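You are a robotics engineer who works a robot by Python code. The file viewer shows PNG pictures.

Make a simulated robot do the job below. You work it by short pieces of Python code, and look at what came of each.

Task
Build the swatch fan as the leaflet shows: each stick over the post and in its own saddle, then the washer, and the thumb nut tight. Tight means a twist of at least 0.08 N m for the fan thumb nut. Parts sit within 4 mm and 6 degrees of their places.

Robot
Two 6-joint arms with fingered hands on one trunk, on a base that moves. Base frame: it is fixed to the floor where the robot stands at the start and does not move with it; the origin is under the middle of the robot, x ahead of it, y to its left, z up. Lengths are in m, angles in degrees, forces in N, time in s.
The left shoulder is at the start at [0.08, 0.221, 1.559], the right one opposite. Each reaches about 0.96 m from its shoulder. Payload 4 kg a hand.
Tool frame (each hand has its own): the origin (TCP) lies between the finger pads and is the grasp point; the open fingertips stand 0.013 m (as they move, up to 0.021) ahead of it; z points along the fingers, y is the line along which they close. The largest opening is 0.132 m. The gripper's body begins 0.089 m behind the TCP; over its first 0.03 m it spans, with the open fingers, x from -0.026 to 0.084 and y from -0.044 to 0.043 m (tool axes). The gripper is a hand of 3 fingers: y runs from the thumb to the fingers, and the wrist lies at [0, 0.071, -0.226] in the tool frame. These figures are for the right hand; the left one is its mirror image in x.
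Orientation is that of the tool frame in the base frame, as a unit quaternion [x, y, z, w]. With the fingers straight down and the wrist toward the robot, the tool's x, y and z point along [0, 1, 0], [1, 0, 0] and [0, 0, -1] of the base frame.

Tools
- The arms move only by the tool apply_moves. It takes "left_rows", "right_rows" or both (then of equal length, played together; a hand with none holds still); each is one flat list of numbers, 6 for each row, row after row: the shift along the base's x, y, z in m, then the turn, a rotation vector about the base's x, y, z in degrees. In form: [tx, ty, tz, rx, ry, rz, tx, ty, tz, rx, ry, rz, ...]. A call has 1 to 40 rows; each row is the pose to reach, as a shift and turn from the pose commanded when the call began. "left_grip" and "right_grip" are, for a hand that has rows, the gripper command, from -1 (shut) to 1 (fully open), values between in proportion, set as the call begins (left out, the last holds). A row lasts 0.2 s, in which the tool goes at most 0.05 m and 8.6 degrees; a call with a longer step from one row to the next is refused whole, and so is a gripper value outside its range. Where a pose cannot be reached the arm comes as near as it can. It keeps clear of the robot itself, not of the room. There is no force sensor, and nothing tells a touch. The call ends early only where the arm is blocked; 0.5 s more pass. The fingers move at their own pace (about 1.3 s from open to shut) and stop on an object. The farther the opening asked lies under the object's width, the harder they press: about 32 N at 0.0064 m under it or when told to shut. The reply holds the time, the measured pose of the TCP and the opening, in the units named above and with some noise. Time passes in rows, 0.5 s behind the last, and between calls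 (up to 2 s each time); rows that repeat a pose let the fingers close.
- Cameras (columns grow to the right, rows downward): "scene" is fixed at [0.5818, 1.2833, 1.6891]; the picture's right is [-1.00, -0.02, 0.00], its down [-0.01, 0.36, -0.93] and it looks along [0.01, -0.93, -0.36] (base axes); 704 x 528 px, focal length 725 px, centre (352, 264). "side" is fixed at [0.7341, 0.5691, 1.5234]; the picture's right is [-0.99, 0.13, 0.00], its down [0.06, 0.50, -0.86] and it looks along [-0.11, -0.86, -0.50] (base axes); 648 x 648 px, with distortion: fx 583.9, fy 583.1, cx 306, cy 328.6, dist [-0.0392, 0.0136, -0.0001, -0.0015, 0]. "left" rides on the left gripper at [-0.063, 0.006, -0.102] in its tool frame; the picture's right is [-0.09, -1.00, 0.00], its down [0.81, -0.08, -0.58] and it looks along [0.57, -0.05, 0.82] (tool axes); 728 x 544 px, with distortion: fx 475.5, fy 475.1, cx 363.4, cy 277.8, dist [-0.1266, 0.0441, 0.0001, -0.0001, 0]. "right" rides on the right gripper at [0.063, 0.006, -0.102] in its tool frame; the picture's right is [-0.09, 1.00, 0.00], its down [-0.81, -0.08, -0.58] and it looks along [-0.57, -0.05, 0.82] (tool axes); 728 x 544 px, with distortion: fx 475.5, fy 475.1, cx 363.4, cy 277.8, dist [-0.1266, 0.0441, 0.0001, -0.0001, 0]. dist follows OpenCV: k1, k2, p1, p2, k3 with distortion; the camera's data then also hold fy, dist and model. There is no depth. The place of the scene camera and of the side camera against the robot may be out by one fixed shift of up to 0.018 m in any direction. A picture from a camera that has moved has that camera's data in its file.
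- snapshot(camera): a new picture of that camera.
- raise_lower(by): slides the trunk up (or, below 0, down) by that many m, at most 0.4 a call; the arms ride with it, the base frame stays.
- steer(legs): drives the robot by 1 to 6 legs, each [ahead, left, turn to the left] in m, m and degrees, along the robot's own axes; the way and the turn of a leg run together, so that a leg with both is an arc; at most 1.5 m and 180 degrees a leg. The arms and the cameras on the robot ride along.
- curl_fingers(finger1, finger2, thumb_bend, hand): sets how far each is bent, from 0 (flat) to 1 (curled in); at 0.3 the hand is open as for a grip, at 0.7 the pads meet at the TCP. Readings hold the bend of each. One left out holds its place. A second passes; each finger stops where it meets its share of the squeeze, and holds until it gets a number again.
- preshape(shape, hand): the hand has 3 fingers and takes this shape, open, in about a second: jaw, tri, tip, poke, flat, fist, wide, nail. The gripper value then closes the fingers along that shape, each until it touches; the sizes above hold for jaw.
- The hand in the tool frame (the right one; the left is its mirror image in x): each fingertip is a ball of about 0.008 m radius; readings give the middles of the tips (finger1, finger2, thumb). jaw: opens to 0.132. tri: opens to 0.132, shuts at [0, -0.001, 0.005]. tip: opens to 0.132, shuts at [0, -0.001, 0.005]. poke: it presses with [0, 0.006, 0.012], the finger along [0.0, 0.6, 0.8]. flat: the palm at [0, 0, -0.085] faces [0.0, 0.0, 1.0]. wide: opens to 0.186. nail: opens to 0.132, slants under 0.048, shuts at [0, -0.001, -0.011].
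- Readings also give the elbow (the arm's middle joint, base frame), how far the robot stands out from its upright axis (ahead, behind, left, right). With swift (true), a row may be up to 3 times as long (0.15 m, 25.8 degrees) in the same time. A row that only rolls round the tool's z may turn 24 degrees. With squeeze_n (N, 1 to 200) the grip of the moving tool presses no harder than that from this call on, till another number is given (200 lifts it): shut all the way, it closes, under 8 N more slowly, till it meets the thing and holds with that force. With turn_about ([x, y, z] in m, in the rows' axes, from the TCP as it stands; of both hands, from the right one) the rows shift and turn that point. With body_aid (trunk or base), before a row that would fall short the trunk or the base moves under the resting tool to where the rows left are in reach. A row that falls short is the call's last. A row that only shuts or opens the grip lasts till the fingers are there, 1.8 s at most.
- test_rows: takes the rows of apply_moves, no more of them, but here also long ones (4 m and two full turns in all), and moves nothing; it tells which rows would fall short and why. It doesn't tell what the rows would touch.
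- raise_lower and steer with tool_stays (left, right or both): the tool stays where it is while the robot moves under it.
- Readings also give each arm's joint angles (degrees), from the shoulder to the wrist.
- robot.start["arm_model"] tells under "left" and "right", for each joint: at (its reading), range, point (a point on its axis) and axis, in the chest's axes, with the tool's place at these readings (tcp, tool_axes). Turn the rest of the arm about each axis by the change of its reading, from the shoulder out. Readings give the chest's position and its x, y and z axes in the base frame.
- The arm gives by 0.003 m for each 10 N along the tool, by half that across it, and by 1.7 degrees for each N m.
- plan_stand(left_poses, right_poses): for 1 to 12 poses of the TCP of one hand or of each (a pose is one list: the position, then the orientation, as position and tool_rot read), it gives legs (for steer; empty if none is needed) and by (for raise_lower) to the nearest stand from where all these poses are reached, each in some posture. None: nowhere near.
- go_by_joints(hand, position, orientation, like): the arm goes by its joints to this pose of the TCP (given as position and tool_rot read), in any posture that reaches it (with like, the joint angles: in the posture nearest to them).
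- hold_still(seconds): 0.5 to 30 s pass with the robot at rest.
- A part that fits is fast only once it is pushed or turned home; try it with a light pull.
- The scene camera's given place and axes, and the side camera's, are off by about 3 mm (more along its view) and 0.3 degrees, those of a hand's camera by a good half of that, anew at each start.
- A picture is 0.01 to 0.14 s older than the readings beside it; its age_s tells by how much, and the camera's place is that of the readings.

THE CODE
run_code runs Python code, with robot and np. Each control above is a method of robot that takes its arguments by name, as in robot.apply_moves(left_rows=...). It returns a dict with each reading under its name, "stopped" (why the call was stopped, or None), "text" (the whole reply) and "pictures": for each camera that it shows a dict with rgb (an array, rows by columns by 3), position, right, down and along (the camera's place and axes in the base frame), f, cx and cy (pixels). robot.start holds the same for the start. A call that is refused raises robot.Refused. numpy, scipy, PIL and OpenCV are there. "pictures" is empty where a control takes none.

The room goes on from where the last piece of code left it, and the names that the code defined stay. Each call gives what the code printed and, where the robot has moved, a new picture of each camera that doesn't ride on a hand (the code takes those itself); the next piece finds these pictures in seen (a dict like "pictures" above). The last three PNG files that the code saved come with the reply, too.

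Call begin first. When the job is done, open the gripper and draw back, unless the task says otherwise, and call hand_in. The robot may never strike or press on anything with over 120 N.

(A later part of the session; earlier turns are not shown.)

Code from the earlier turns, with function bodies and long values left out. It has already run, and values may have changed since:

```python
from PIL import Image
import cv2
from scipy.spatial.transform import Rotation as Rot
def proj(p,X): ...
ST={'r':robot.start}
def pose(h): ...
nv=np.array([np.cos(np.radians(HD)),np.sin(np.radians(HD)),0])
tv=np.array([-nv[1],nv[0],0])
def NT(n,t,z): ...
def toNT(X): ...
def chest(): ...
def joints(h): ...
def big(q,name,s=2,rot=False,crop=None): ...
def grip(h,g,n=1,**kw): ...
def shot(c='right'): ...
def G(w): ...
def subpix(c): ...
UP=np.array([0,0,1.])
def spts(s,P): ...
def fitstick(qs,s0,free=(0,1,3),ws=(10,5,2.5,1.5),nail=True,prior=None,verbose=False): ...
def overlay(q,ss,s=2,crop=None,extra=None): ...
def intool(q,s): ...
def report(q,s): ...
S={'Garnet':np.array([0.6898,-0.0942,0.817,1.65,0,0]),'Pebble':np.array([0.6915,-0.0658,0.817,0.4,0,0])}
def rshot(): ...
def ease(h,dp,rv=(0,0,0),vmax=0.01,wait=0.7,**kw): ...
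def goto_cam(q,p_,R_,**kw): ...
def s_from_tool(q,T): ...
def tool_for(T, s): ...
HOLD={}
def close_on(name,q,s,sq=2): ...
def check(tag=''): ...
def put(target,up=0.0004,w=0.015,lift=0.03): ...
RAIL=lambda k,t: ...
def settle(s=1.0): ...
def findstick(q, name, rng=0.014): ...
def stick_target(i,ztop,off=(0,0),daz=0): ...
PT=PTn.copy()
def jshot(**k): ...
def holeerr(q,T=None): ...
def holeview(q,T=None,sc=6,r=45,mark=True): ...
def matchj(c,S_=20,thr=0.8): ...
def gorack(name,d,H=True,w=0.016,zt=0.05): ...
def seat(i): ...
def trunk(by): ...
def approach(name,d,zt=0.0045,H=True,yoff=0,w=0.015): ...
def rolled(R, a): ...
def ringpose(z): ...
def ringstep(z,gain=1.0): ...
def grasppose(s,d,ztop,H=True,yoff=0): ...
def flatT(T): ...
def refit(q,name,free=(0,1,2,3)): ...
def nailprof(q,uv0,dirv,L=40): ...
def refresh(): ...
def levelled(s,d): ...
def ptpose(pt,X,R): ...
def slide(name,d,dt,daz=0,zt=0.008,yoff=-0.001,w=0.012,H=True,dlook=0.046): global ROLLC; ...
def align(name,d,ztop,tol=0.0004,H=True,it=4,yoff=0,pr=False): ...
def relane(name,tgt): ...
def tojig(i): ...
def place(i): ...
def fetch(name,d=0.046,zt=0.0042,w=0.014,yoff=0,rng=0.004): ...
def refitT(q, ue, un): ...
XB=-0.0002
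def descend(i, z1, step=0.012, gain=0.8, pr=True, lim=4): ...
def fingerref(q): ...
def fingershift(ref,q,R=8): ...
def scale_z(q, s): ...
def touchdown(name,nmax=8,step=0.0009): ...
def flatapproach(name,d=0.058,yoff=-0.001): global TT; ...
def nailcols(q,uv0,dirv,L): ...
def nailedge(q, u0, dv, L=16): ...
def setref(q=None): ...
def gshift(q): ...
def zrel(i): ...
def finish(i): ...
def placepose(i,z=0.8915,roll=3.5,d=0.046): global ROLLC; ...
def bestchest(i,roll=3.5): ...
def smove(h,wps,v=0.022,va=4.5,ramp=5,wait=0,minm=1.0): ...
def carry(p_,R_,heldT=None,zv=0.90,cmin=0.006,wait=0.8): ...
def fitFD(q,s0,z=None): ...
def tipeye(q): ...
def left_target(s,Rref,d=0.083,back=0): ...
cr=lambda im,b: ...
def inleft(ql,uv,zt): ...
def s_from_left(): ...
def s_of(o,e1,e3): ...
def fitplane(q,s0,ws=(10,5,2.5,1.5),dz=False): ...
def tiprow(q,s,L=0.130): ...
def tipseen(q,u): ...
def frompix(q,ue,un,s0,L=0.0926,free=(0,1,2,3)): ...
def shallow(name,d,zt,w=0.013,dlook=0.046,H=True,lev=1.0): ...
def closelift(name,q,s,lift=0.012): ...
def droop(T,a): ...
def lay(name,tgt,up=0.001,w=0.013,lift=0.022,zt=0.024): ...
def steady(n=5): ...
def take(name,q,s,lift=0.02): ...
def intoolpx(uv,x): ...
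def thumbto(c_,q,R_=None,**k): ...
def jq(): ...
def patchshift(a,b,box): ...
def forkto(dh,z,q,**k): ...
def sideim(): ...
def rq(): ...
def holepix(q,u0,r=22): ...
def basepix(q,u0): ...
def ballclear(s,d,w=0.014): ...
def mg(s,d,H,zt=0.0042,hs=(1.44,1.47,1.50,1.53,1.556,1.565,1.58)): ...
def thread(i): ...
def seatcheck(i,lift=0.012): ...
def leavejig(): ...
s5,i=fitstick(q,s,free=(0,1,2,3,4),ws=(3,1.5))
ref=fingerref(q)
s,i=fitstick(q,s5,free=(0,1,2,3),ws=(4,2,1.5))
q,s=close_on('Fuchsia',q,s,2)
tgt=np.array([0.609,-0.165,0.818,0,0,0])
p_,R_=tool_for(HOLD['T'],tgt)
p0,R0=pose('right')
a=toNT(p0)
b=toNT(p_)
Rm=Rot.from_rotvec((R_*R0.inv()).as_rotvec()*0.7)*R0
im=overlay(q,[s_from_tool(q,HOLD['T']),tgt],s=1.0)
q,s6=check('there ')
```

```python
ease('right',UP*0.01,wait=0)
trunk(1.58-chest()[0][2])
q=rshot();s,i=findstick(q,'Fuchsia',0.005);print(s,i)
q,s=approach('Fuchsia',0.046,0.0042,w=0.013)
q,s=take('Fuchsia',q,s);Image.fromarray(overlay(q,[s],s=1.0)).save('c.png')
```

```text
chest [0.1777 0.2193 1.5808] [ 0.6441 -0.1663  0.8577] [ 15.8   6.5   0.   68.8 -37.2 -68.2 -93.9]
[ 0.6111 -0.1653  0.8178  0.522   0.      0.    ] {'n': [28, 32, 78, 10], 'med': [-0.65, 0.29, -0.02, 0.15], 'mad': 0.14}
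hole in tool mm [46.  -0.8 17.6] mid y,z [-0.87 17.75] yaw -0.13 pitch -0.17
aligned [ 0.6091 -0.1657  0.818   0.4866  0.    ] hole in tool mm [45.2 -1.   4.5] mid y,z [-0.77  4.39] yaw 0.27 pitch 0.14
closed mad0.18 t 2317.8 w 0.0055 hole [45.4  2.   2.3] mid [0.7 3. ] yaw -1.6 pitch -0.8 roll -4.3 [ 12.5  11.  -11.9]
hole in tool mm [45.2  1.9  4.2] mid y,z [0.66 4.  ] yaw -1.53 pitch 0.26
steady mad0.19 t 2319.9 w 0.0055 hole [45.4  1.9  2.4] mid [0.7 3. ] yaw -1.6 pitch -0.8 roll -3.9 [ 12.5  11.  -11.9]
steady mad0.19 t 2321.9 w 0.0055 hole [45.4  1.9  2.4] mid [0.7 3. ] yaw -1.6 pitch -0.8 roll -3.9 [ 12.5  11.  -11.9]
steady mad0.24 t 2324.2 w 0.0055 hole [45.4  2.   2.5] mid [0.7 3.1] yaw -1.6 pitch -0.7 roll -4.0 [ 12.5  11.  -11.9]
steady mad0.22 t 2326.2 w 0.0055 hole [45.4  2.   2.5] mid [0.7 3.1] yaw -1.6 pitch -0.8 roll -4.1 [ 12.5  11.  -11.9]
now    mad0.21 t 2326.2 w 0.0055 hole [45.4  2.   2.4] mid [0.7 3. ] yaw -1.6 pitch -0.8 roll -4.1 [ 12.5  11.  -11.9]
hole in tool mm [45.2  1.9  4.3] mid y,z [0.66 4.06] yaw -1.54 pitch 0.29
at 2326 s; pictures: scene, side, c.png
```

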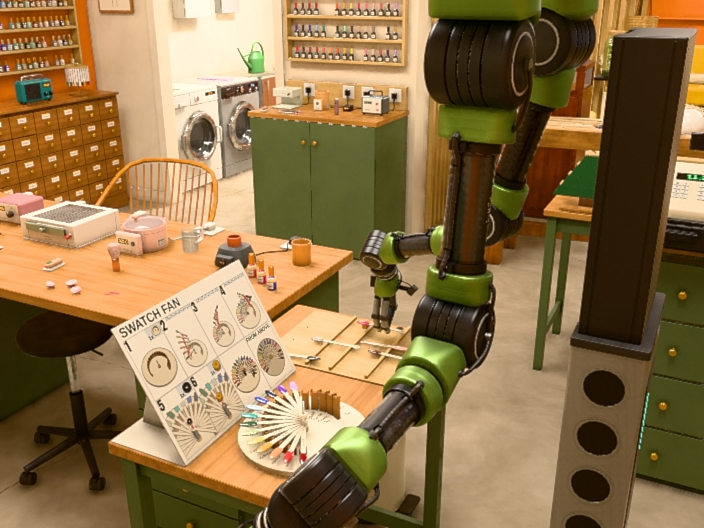

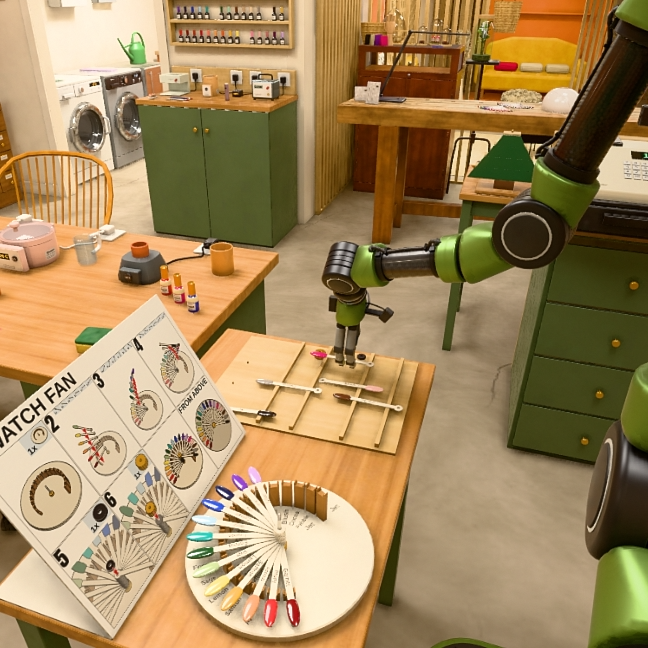

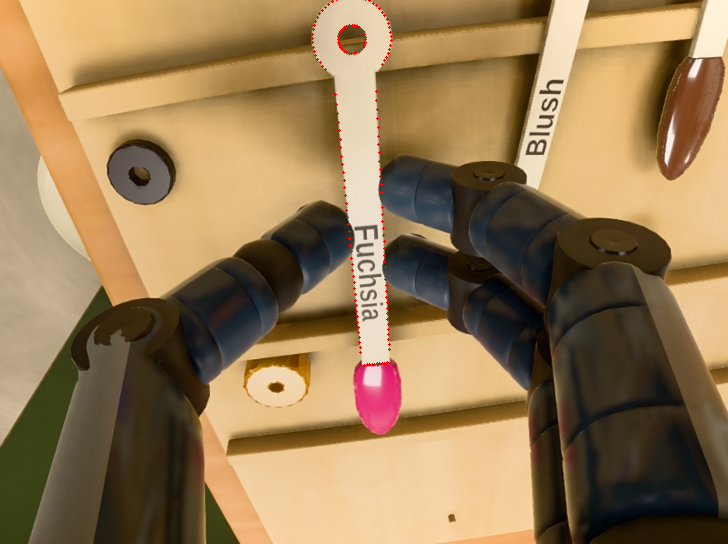

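```python
q=tojig(13)
LM={}
def patch(c,X,half,res=0.0002):
    g=np.arange(-half,half+1)*res
    P=X+nv*g[:,None,None]+tv*g[None,:,None]
    u=proj(c,P.reshape(-1,3)).reshape(len(g),len(g),2).astype(np.float32)
    if 'gray' not in c: c['gray']=cv2.cvtColor(c['rgb'],cv2.COLOR_RGB2GRAY).astype(np.float32)
    ok=u[...,0].min()>2 and u[...,0].max()<725 and u[...,1].min()>2 and u[...,1].max()<541
    return cv2.remap(c['gray'],u[...,0],u[...,1],cv2.INTER_CUBIC),ok
def addlm(c,js):
    out=[]
    for j in js:
        for d in(0.054,0.060,0.066,0.072):
            if (j,d) in LM: continue
            X=spts(stick_target(j,seat(j)+0.0024),np.array([[d,0]]))[0];T_,ok=patch(c,X,16)
            if not ok: continue
            W,_=patch(c,X,22);u=proj(c,X)[0].astype(int);box=c['rgb'][max(0,u[1]-14):u[1]+15,max(0,u[0]-14):u[0]+15].astype(float)
            dark=(box[...,0]<box[...,2]+3).mean()   # fingers are bluish
            gy,gx=np.gradient(cv2.GaussianBlur(T_,(0,0),1));ev=np.linalg.eigvalsh([[(gx*gx).mean(),(gx*gy).mean()],[(gx*gy).mean(),(gy*gy).mean()]])
            if np.percentile(T_,70)>170 and dark<0.02 and ev[0]>35: LM[(j,d)]=(X,T_);out.append((j,d))
    return out
print(addlm(q,range(4,12)))
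Image.fromarray(overlay(q,[],s=1.5,extra=[PT]+[v[0] for v in LM.values()])).save('a.png');Image.fromarray(holeview(q,sc=5)).save('b.png')
```

```text
carry z 0.920 turn -61 tilt 14 clear (0.0082, 27) margin 5.1
grip shift [-1.75 -0.5   1.  ]
   err mm [-2.22  0.08] z 0.9039 daz -0.2 pitch 0.1 n 8
   err mm [0.75 0.43] z 0.8921 daz -0.2 pitch 0.1 n 8
   err mm [0.59 0.2 ] z 0.8910 daz -0.2 pitch 0.0 n 7
   err mm [-0.33 -0.36] z 0.8916 daz -0.1 pitch 0.0 n 7
   err mm [-0.52 -0.09] z 0.8915 daz -0.1 pitch 0.1 n 7
   err mm [0.13 0.51] z 0.8918 daz -0.2 pitch 0.0 n 7
   err mm [-0.32  0.2 ] z 0.8912 daz -0.2 pitch 0.0 n 7
[(7, 0.054), (7, 0.06), (7, 0.066), (7, 0.072), (8, 0.054), (8, 0.06), (8, 0.066), (9, 0.054), (9, 0.06), (9, 0.066), (9, 0.072), (10, 0.054), (10, 0.06)]
at 2344 s; pictures: scene, side, a.png, b.png
```

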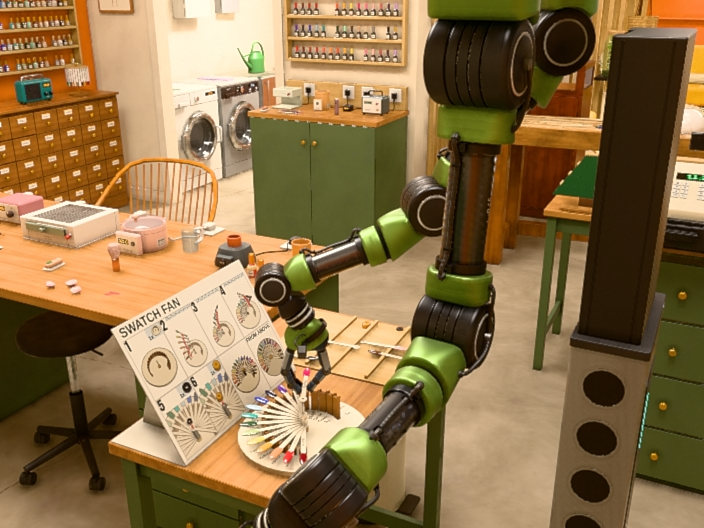

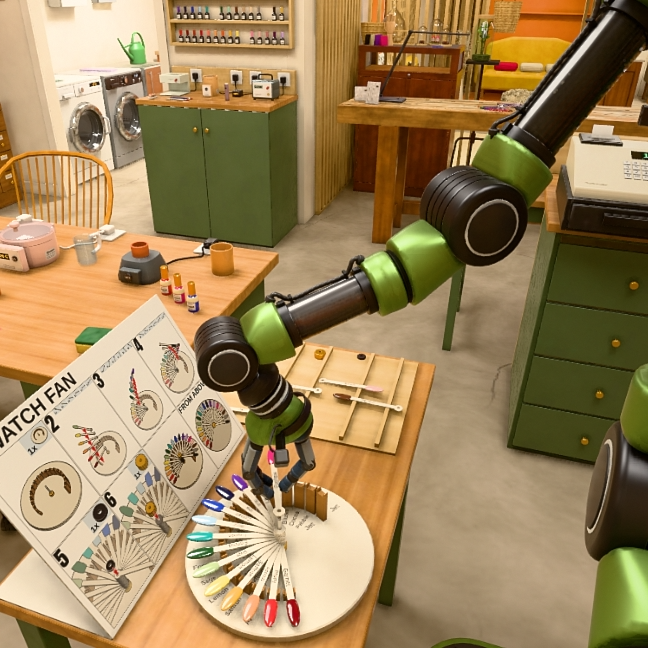

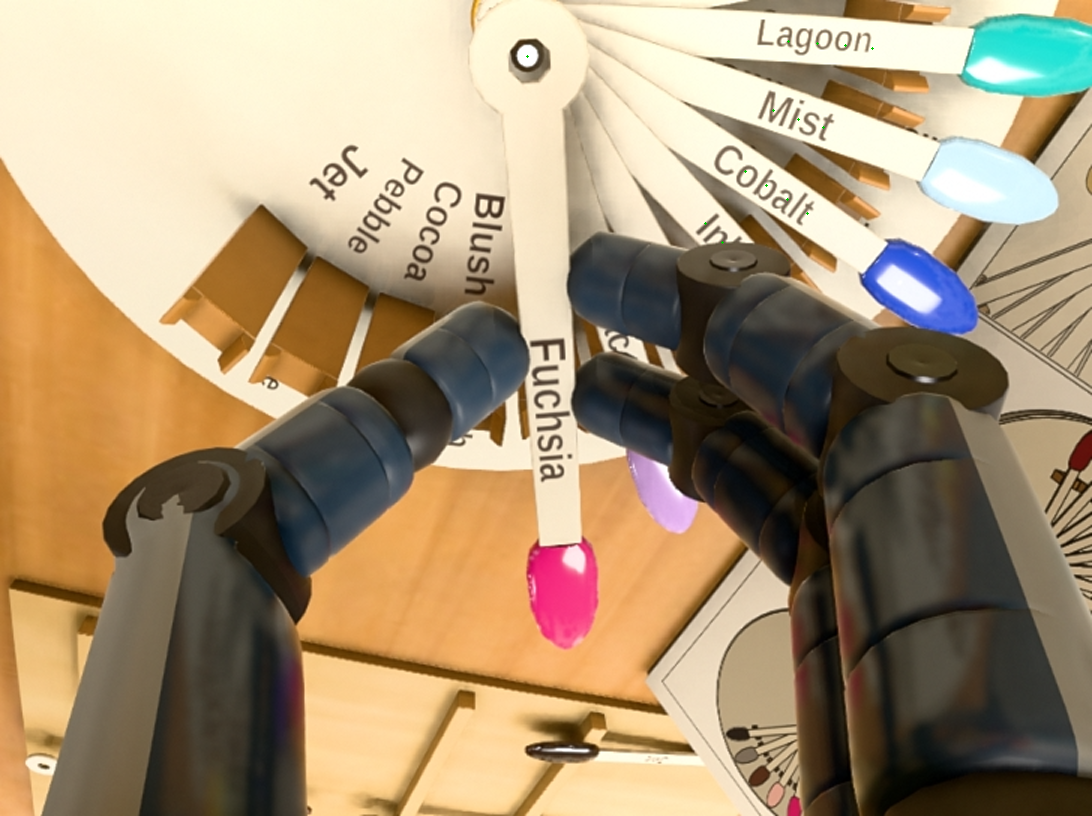

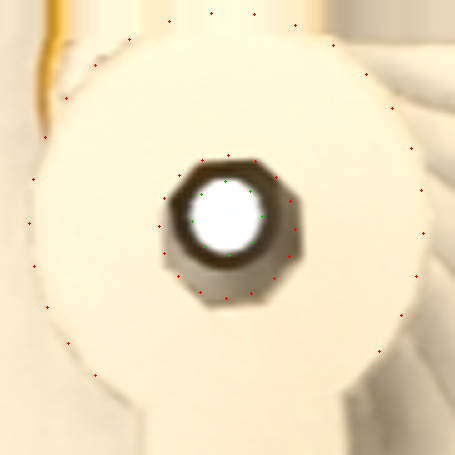

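```python
T=HOLD['T'];HOLD['T']=(T[0]+[-0.00027,0.00023,0],T[1],T[2]);setref()
def matchl(c,S_=14,thr=0.8):
    X=[];U=[]
    for k,(X_,T_) in LM.items():
        W,ok=patch(c,X_,16+S_)
        if not ok: continue
        s=subpix(cv2.matchTemplate(W,T_,cv2.TM_CCOEFF_NORMED))
        if s is None or s[2]<thr: continue
        X.append(X_);U.append(proj(c,X_+tv*(s[0]-S_)*0.0002+nv*(s[1]-S_)*0.0002)[0])
    return np.array(X).reshape(-1,3),np.array(U).reshape(-1,2)
_matchj0=matchj
def matchj(c,S_=20,thr=0.8):
    X,U=_matchj0(c,S_,thr);X2,U2=matchl(c,S_,thr=0.86)
    return np.vstack([X.reshape(-1,3),X2]),np.vstack([U.reshape(-1,2),U2])
q=jshot(pr=True);print(holeerr(q))
def thread2(i,z1=0.8835):
    q=jshot();e,s=holeerr(q);ims=[holeview(q,sc=3)]
    c=q['TR']@np.r_[e-[XB,0],0]*[1,1,0];ease('right',c*0.4-UP*(s[2]-z1),wait=0.3)
    q=jq();e,s=holeerr(q);g=gshift(q);ims.append(holeview(q,sc=3));print('z %.4f err'%s[2],(e*1000).round(2),'shift',g.round(1),q.get('jn'))
    if np.abs(g[:2]).max()<1.0 and np.linalg.norm(e)<0.0005 and s[2]-zrel(i)>0.003:
        c=q['TR']@np.r_[e-[XB,0],0]*[1,1,0];ease('right',c*0.4-UP*(s[2]-zrel(i)),wait=0.3)
        q=jq();e,s=holeerr(q);g=gshift(q);ims.append(holeview(q,sc=3));print('z %.4f err'%s[2],(e*1000).round(2),'shift',g.round(1),q.get('jn'))
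    Image.fromarray(np.hstack(ims)).save('b.png');big(q,'c.png',1.0);return q,g
q,g=thread2(13)
```

```text
jig n 16 e 0.06 [-0.9  2.9 -0.3] [-0.   -0.1   0.03]
(array([-0.    ,  0.0001]), array([  0.6255,   0.3096,   0.8913, -63.2609,   0.0001,  -0.1251]))
z 0.8842 err [ 0.04 -0.05] shift [-0.  0.  1.] 14
z 0.8704 err [ 0.22 -0.47] shift [-2.2  1.   0.3] 14
at 2349 s; pictures: scene, side, b.png, c.png
```

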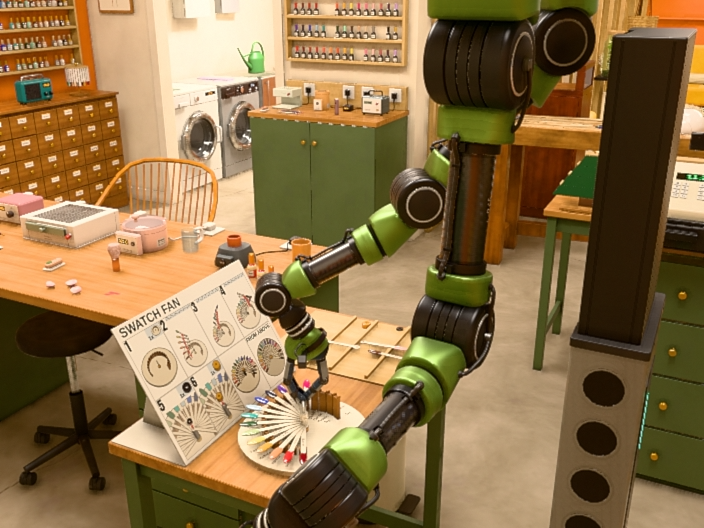

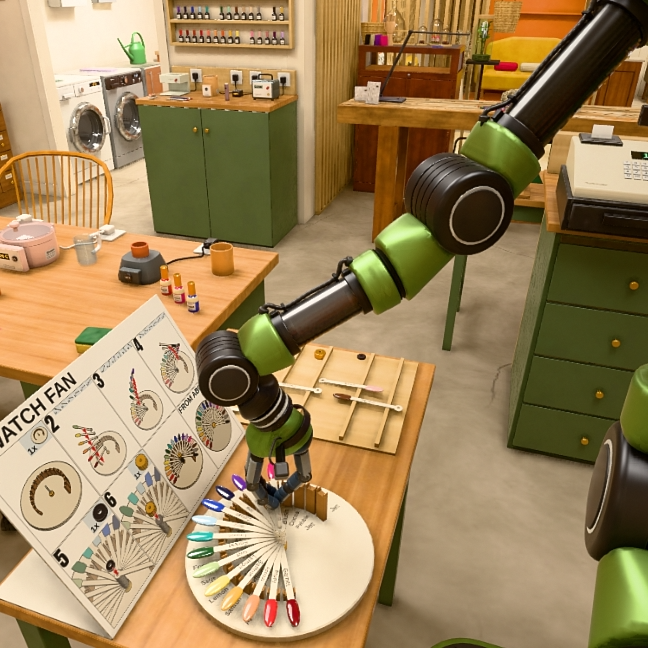

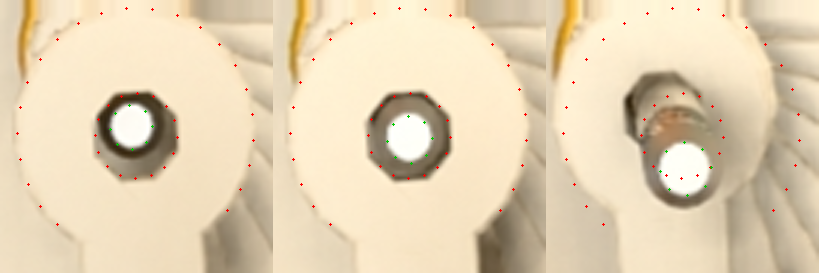

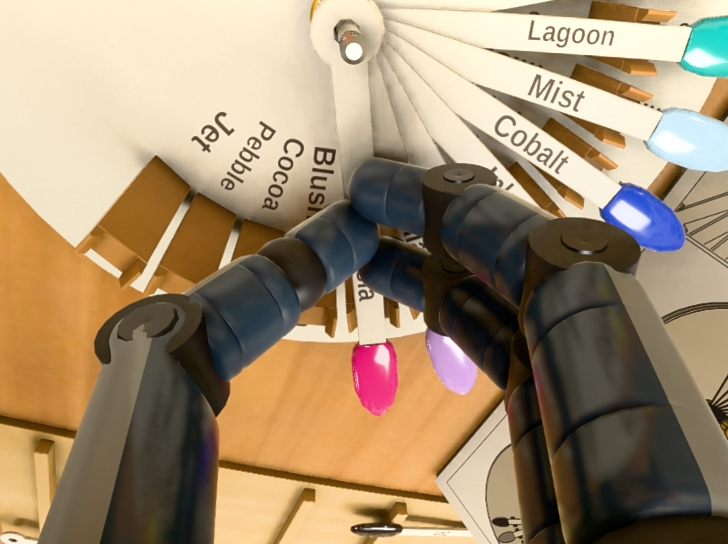

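```python
q=seatcheck(13,lift=0.024)
print(addlm(q,range(4,14)),q.get('jn'),q.get('je'))
ease('right',(0,0,0.010),vmax=0.02,wait=0.3);grip('right',G(0.016),n=2,squeeze_n=20)
leavejig()
big(shot('side'),'b.png',6,crop=(190,450,350,580))
```

```text
12 [  0.6252   0.3099   0.8615 -48.437   -1.5864   0.    ] [  0.6256   0.3096   0.8575 -49.1   ] {'n': [25, 24, 60, 6], 'med': [-0.09, 0.11, 0.07, -0.03], 'mad': 0.19} 12
13 [  0.6252   0.3099   0.8614 -63.0498   0.1042   0.    ] [  0.6256   0.3096   0.8599 -63.1   ] {'n': [25, 23, 77, 10], 'med': [-0.12, 0.18, 0.09, -0.01], 'mad': 0.24} 12
[(12, 0.054), (12, 0.06), (12, 0.066), (13, 0.054), (13, 0.06), (13, 0.066), (13, 0.072)] 12 0.28394175738838845
at 2359 s; pictures: scene, side, a.png, b.png
```

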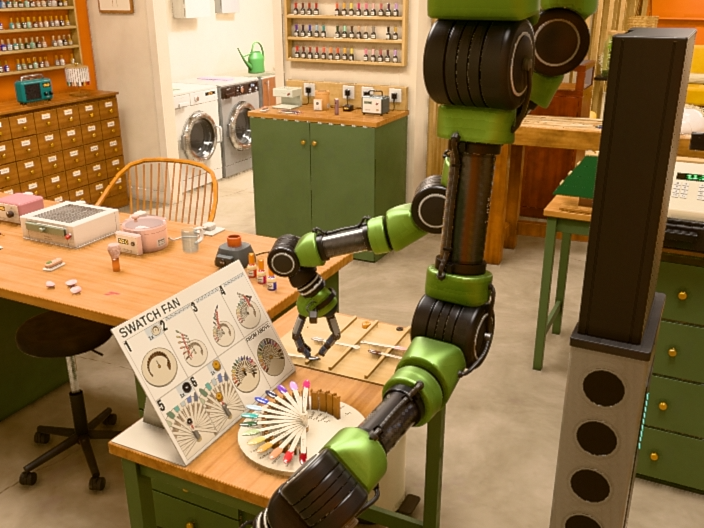

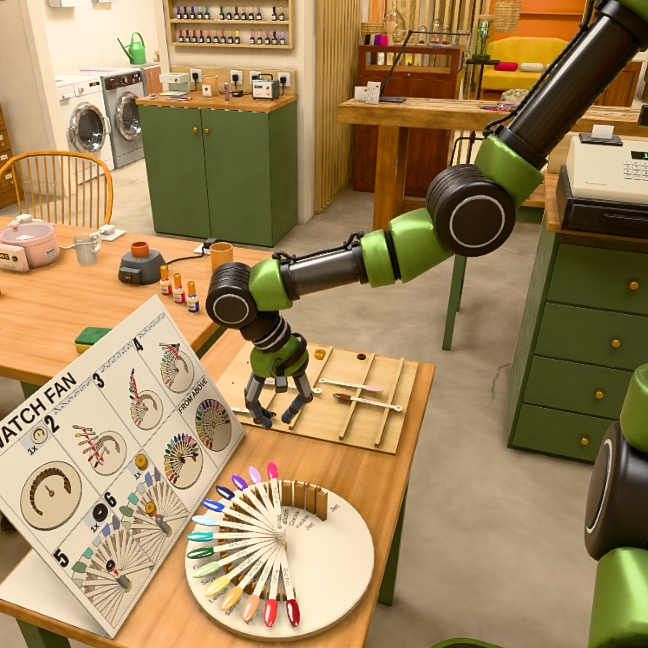

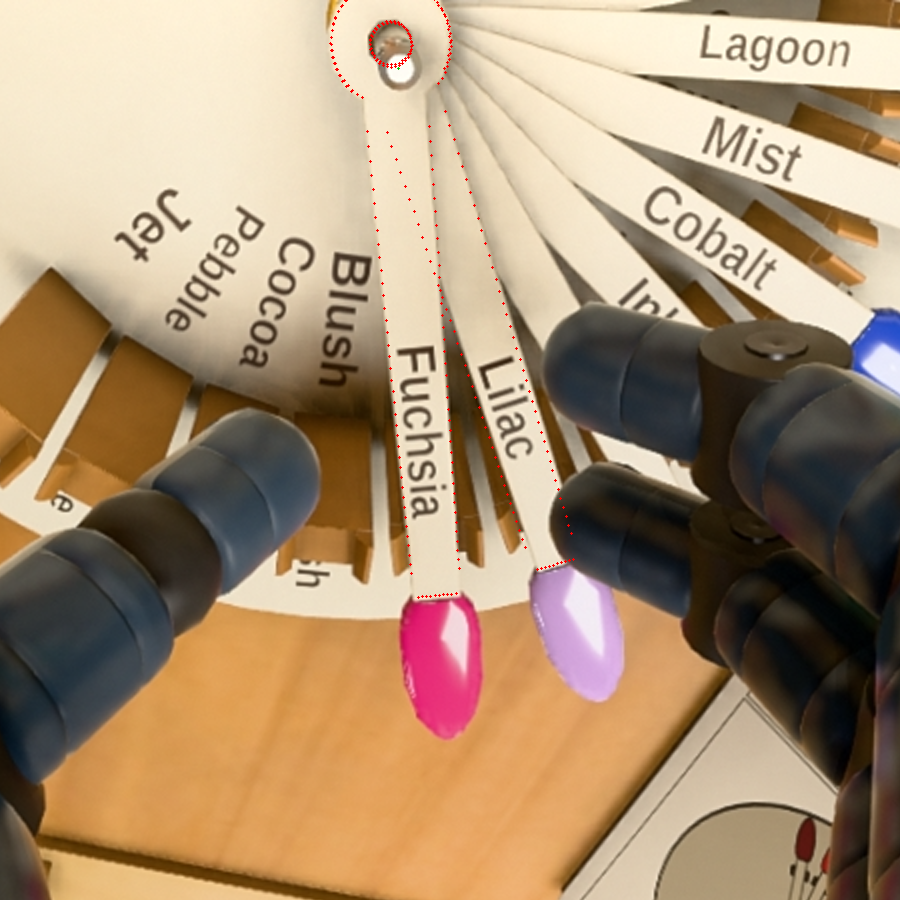

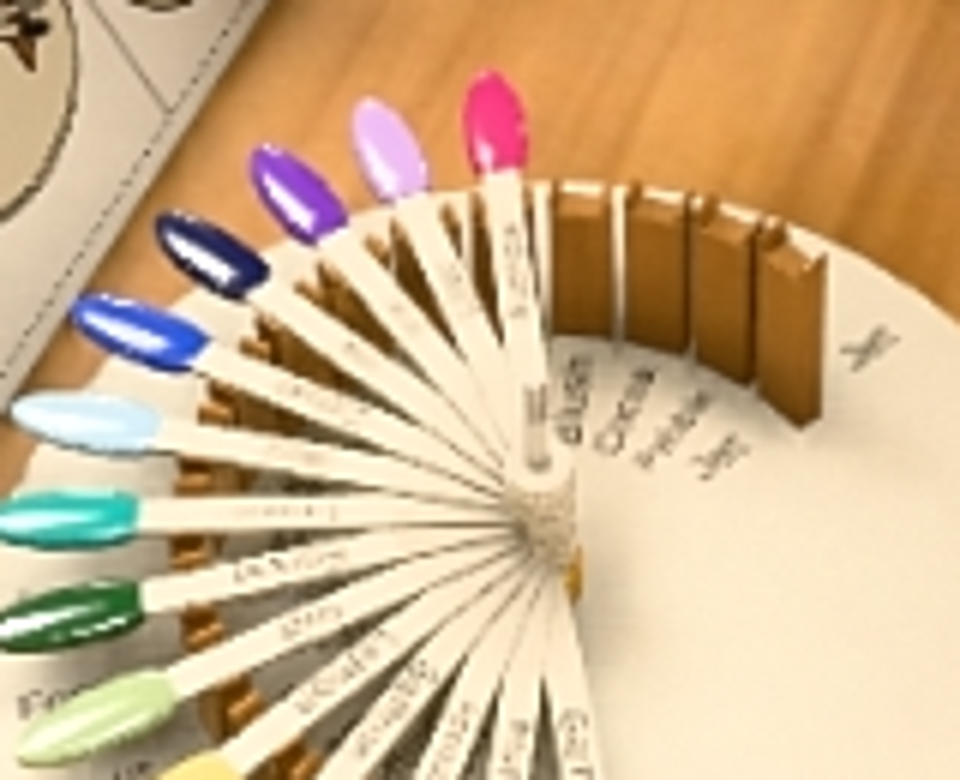

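```python
print(mg(S['Blush'],0.054,True,0.006),mg(S['Blush'],0.046,True,0.04))
carry(NT(0.67,-0.05,0.89),pose('right')[1],wait=0)
trunk(1.55-chest()[0][2])
gorack('Blush',0.046,zt=0.04)
q=rshot();s,i=findstick(q,'Blush',0.005);print(s,i)
s5,i=fitstick(q,s,free=(0,1,2,3,4),ws=(3,1.5));print(s5,i)
Image.fromarray(overlay(q,[s],s=1.5,extra=[NT(RAIL(2,t_),t_,0.8158) for t_ in np.arange(-0.16,-0.05,0.005)])).save('a.png');print(joints('right'))
```

```text
[8, 12, 17, 22, 27, 29, 32] [4, 8, 13, 17, 22, 23, 26]
carry z 0.900 turn 0 tilt 8 clear (0.0533, 5) margin 5.4
chest [0.1773 0.2195 1.5529] [ 0.6715 -0.0494  0.8906] [   2.5   14.4    0.    68.9  -19.5 -114.2  -33.9]
Traceback (most recent call last):
  File "code319", line 5, in <module>
    gorack('Blush',0.046,zt=0.04)
    ~~~~~~^^^^^^^^^^^^^^^^^^^^^^^
  File "code105", line 35, in gorack
    p_,R_=grasppose(S[name],d,zt,H);carry(p_,R_,wait=0.5)
                                    ~~~~~^^^^^^^^^^^^^^^^
  File "code204", line 19, in carry
    if heldT is None: return _carry_fast(p_,R_,heldT,zv,cmin,wait)
                             ~~~~~~~~~~~^^^^^^^^^^^^^^^^^^^^^^^^^^
  File "code147", line 14, in carry
    else: raise RuntimeError('no clear path %s'%(why,))
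          ^^^^^^^^^^^^^^^^^^^^^^^^^^^^^^^^^^^^^^^^^^^^^
RuntimeError: no clear path [(0.9, (0.0254, 39), np.float64(-0.3)), (0.91, (0.0287, 40), np.float64(-2.0)), (0.92, (0.0267, 41), np.float64(-3.7)), (0.9400000000000001, (0.0277, 43), np.float64(-7.0)), (0.96, (0.0283, 45), np.float64(-10.1)), (0.98, (0.0287, 47), np.float64(-13.2))]
at 2363 s; pictures: scene, side
```

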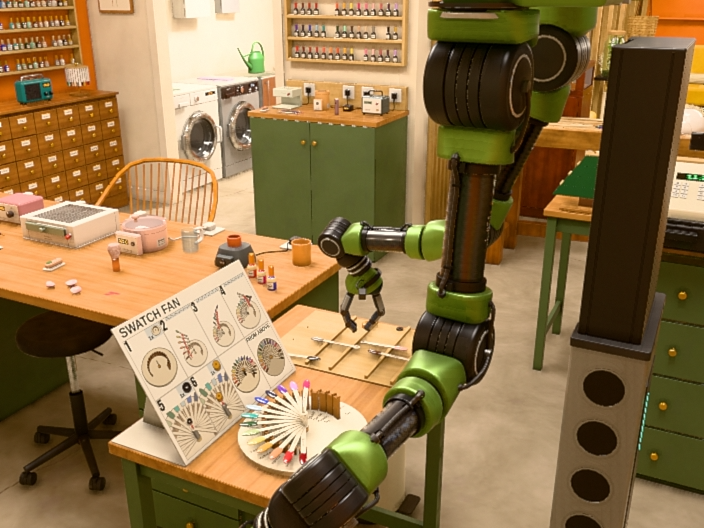

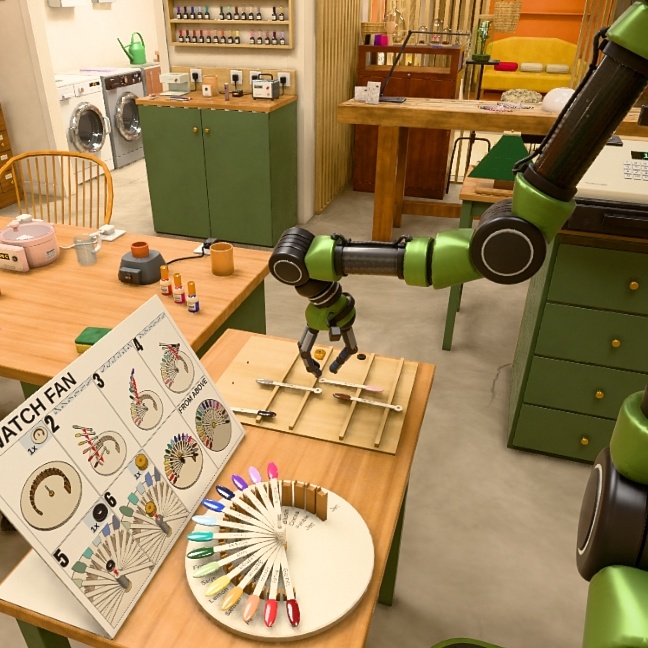

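```python
trunk(1.58-chest()[0][2]);ease('right',-UP*0.012,wait=0)
carry(*grasppose(S['Blush'],0.046,0.04),zv=0.878,wait=0.5)
q=rshot();s,i=findstick(q,'Blush',0.005);print(s,i)
s5,i=fitstick(q,s,free=(0,1,2,3,4),ws=(3,1.5));print(s5,i)
Image.fromarray(overlay(q,[s],s=1.5,extra=[NT(RAIL(2,t_),t_,0.8158) for t_ in np.arange(-0.16,-0.05,0.005)])).save('a.png');print(joints('right'))
```

```text
chest [0.1771 0.2208 1.5766] [ 0.6714 -0.049   0.8903] [   2.5   15.6    0.    63.   -18.8 -109.8  -32.2]
carry z 0.878 turn -123 tilt 10 clear (0.0218, 36) margin 6.1
[  0.6946  -0.117    0.8088 174.1953   6.9762   0.    ] {'n': [24, 32, 78, 10], 'med': [-0.62, 0.36, -0.13, 0.18], 'mad': 0.2}
[  0.6952  -0.1171   0.8116 174.1657   5.3703   0.    ] {'n': [24, 32, 78, 10], 'med': [0.0, 0.14, 0.03, -0.03], 'mad': 0.12}
[ 22.   16.    0.   56.   32.9 -90.   70.6]
at 2372 s; pictures: scene, side, a.png
```

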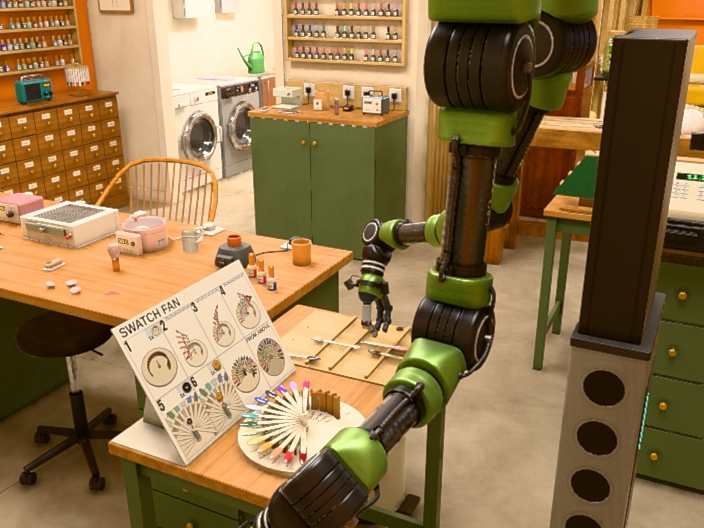

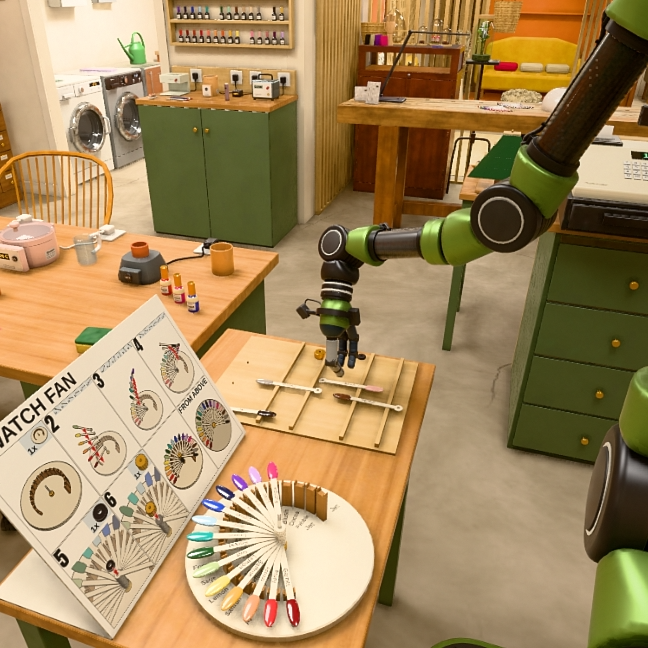

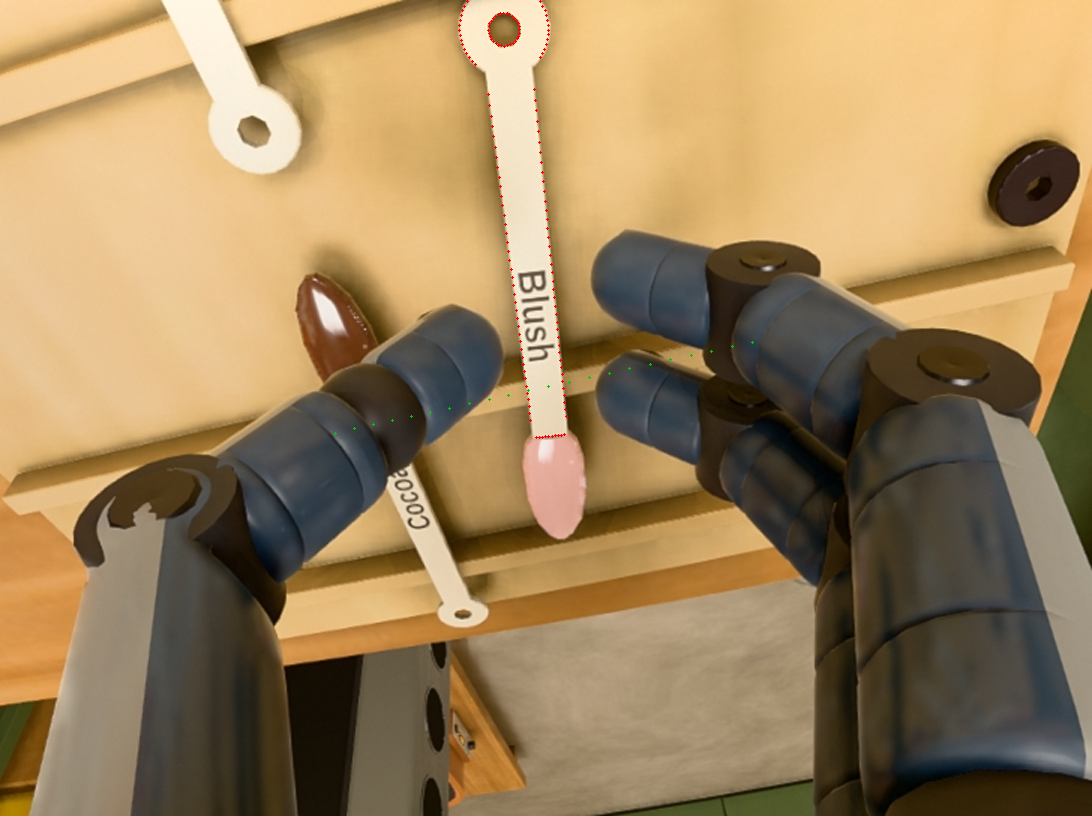

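```python
S['Blush']=s5.copy();S['Blush'][4]=6.1;S['Blush'][2]=0.8104
q,s=shallow('Blush',0.053,0.0064,w=0.013,dlook=0.046,lev=0.0)
s5,i=fitstick(q,s,free=(0,1,2,3,4),ws=(3,1.5));print(s5,i);report(q,s5);print(toNT(q['tp']),joints('right'))
Image.fromarray(overlay(q,[s],s=1.5)).save('a.png')
```

```text
[  0.6929  -0.1174   0.8107 174.2117   6.1      0.    ] {'n': [28, 32, 78, 10], 'med': [-0.19, 0.18, 0.03, 0.06], 'mad': 0.12}
hole in tool mm [53.7 -0.1  9.7] mid y,z [-0.11  9.63] yaw -0.0 pitch 0.1
hole in tool mm [53.5 -0.1  5.7] mid y,z [-0.15  5.73] yaw -0.03 pitch 0.02
[  0.6935  -0.1171   0.8107 174.159    6.1      0.    ] {'n': [12, 9, 78, 7], 'med': [0.11, -0.07, 0.22, 2.05], 'mad': 0.23} finger shift [[0.03, -0.11], [0.07, 0.0], [-0.96, 0.67]]
[  0.6933  -0.1171   0.8097 174.1666   6.0091   0.    ] {'n': [12, 11, 78, 10], 'med': [-0.12, -0.08, 0.04, -0.04], 'mad': 0.11}
hole in tool mm [53.4 -0.2  6.7] mid y,z [-0.2   6.76] yaw -0.03 pitch -0.07
[ 0.6412 -0.1116  0.8221] [ 22.5  16.5   0.   49.1  33.2 -84.2  66.1]
at 2380 s; pictures: scene, side, a.png
```

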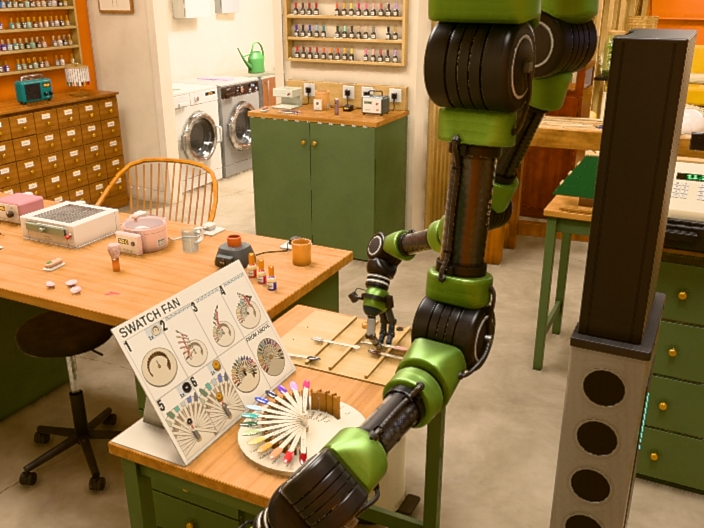

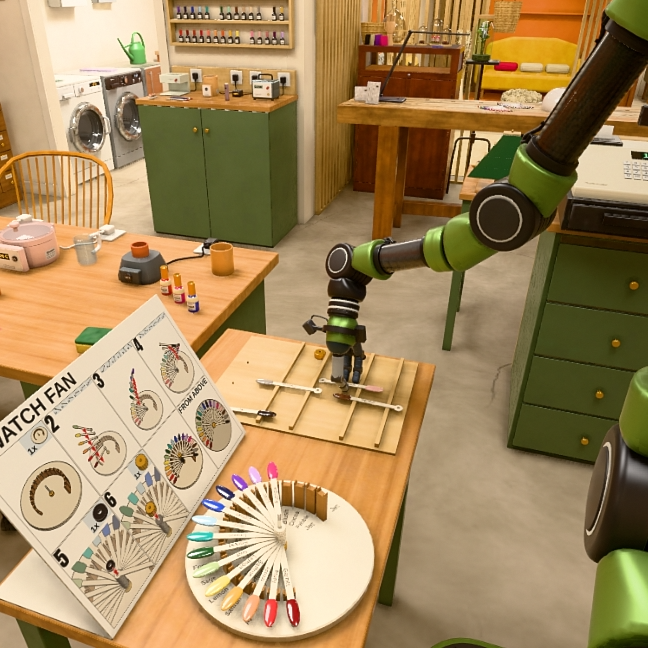

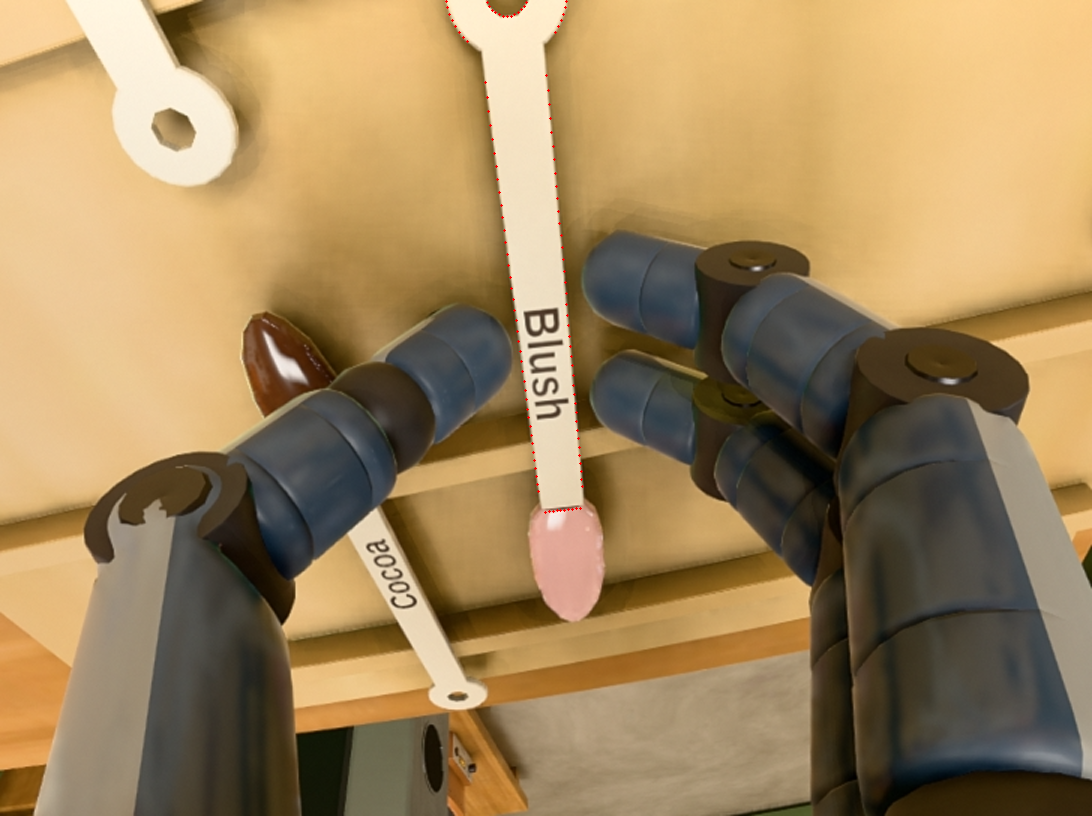

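```python
ease('right',UP*0.0003,wait=0.5);q=rshot()
s,i=fitstick(q,s5,free=(0,1,2,3),ws=(4,2,1.5));report(q,s)
def chk(tag,free=(0,1,2,3,4)):
    q=rshot();s,i=fitstick(q,s_from_tool(q,HOLD['T']),free=(0,1,3),ws=(8,4));s,i=fitstick(q,s,free=free,ws=(3,1.5))
    print(tag,i['mad'],i['n'],ST['r']['right_gripper_width'],(q['tips'][:,1]*1000).round(1),end=' ');report(q,s);return q,s
HOLD.clear();HOLD.update(name='Blush',z=0.818,T=intool(q,s))
grip('right',-1,squeeze_n=2);settle(1.0);q,s=chk('closed');HOLD['T']=intool(q,s)
ease('right',UP*0.004,wait=0.5);q,s=chk('lifted');settle(1);q,s=chk('lifted')
Image.fromarray(overlay(q,[s],s=1.5)).save('a.png')
```

```text
hole in tool mm [53.4 -0.2  6.7] mid y,z [-0.26  6.74] yaw -0.02 pitch -0.07
closed 0.13 [12, 11, 67, 10] 0.0066 [ 11.3  10.5 -12.2] hole in tool mm [53.4 -0.1  6.6] mid y,z [-0.17  6.65] yaw -0.04 pitch -0.0
lifted 0.12 [12, 11, 67, 10] 0.0066 [ 11.3  10.5 -12.2] hole in tool mm [53.4 -0.1  6.6] mid y,z [-0.19  6.77] yaw -0.05 pitch -0.22
lifted 0.12 [12, 11, 67, 10] 0.0066 [ 11.3  10.5 -12.2] hole in tool mm [53.4 -0.1  6.6] mid y,z [-0.19  6.77] yaw -0.05 pitch -0.22
at 2385 s; pictures: scene, side, a.png
```

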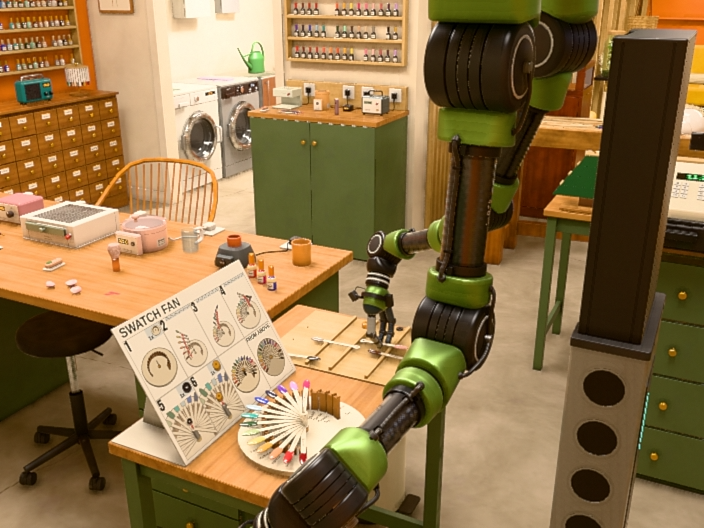

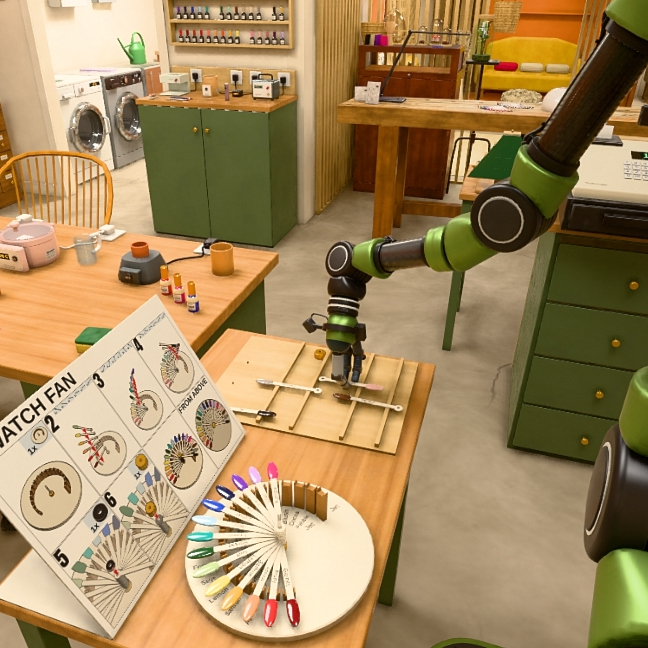

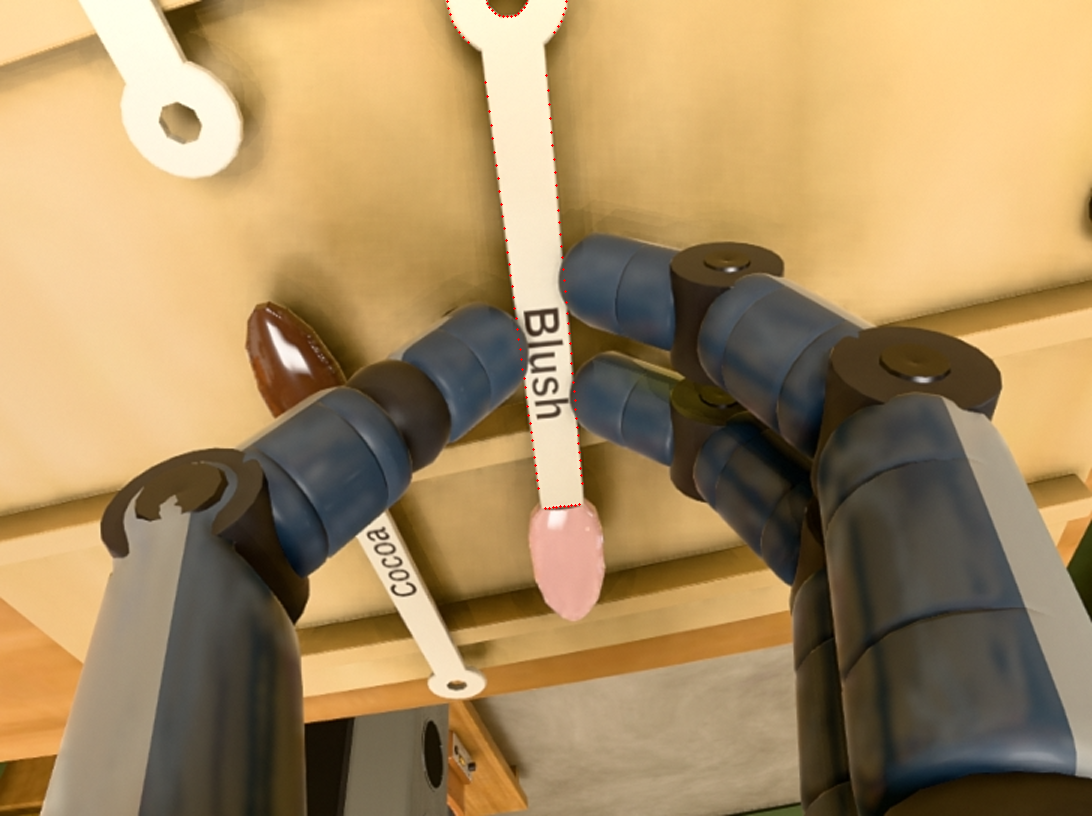

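```python
HOLD['T']=intool(q,s)
tgt=np.array([0.7235,-0.137,0.818,180,0,0]);p_,R_=tool_for(HOLD['T'],tgt);p0,R0=pose('right');a=toNT(p0);b=toNT(p_);print(a,b)
smove('right',[(NT(a[0]+0.002,a[1]-0.008,0.831),R_),(NT(b[0],b[1],0.831),R_)],v=0.012,va=3,ramp=4,wait=0.4)
q,s=chk('there ');goto_cam(q,p_+UP*0.001,R_);grip('right',G(0.013),n=3);settle(0.5);HOLD.clear()
ease('right',UP*0.018+nv*0.007,wait=0.5);S['Blush']=tgt.copy()
q=rshot();s,i=findstick(q,'Blush',0.005);print(s,i)
q,s=approach('Blush',0.046,0.0046,w=0.013)
q,s=take('Blush',q,s);Image.fromarray(overlay(q,[s],s=1.0)).save('c.png')
```

```text
[ 0.6426 -0.1101  0.8255] [ 0.6702 -0.1368  0.8248]
there  0.34 [0, 8, 4, 0] 0.0001 [ 4.9  4.6 -6.3] hole in tool mm [46.6 -1.   1.8] mid y,z [  8.2  -79.78] yaw 11.22 pitch 59.78
Traceback (most recent call last):
  File "code323", line 7, in <module>
    q=rshot();s,i=findstick(q,'Blush',0.005);print(s,i)
                  ~~~~~~~~~^^^^^^^^^^^^^^^^^
  File "code72", line 11, in findstick
    S[name]=best[1];return refit(q,name)
                           ~~~~~^^^^^^^^
  File "code139", line 13, in refit
    big(q,'err.png');raise RuntimeError('refit bad %s %s'%(s,i))
                     ^^^^^^^^^^^^^^^^^^^^^^^^^^^^^^^^^^^^^^^^^^^
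RuntimeError: refit bad [  0.6992  -0.1441   0.8007 180.2877   0.       0.    ] {'n': [0, 5, 10, 0], 'med': [None, -0.04, -0.01, None], 'mad': 0.41}
at 2393 s; pictures: scene, side, err.png
```

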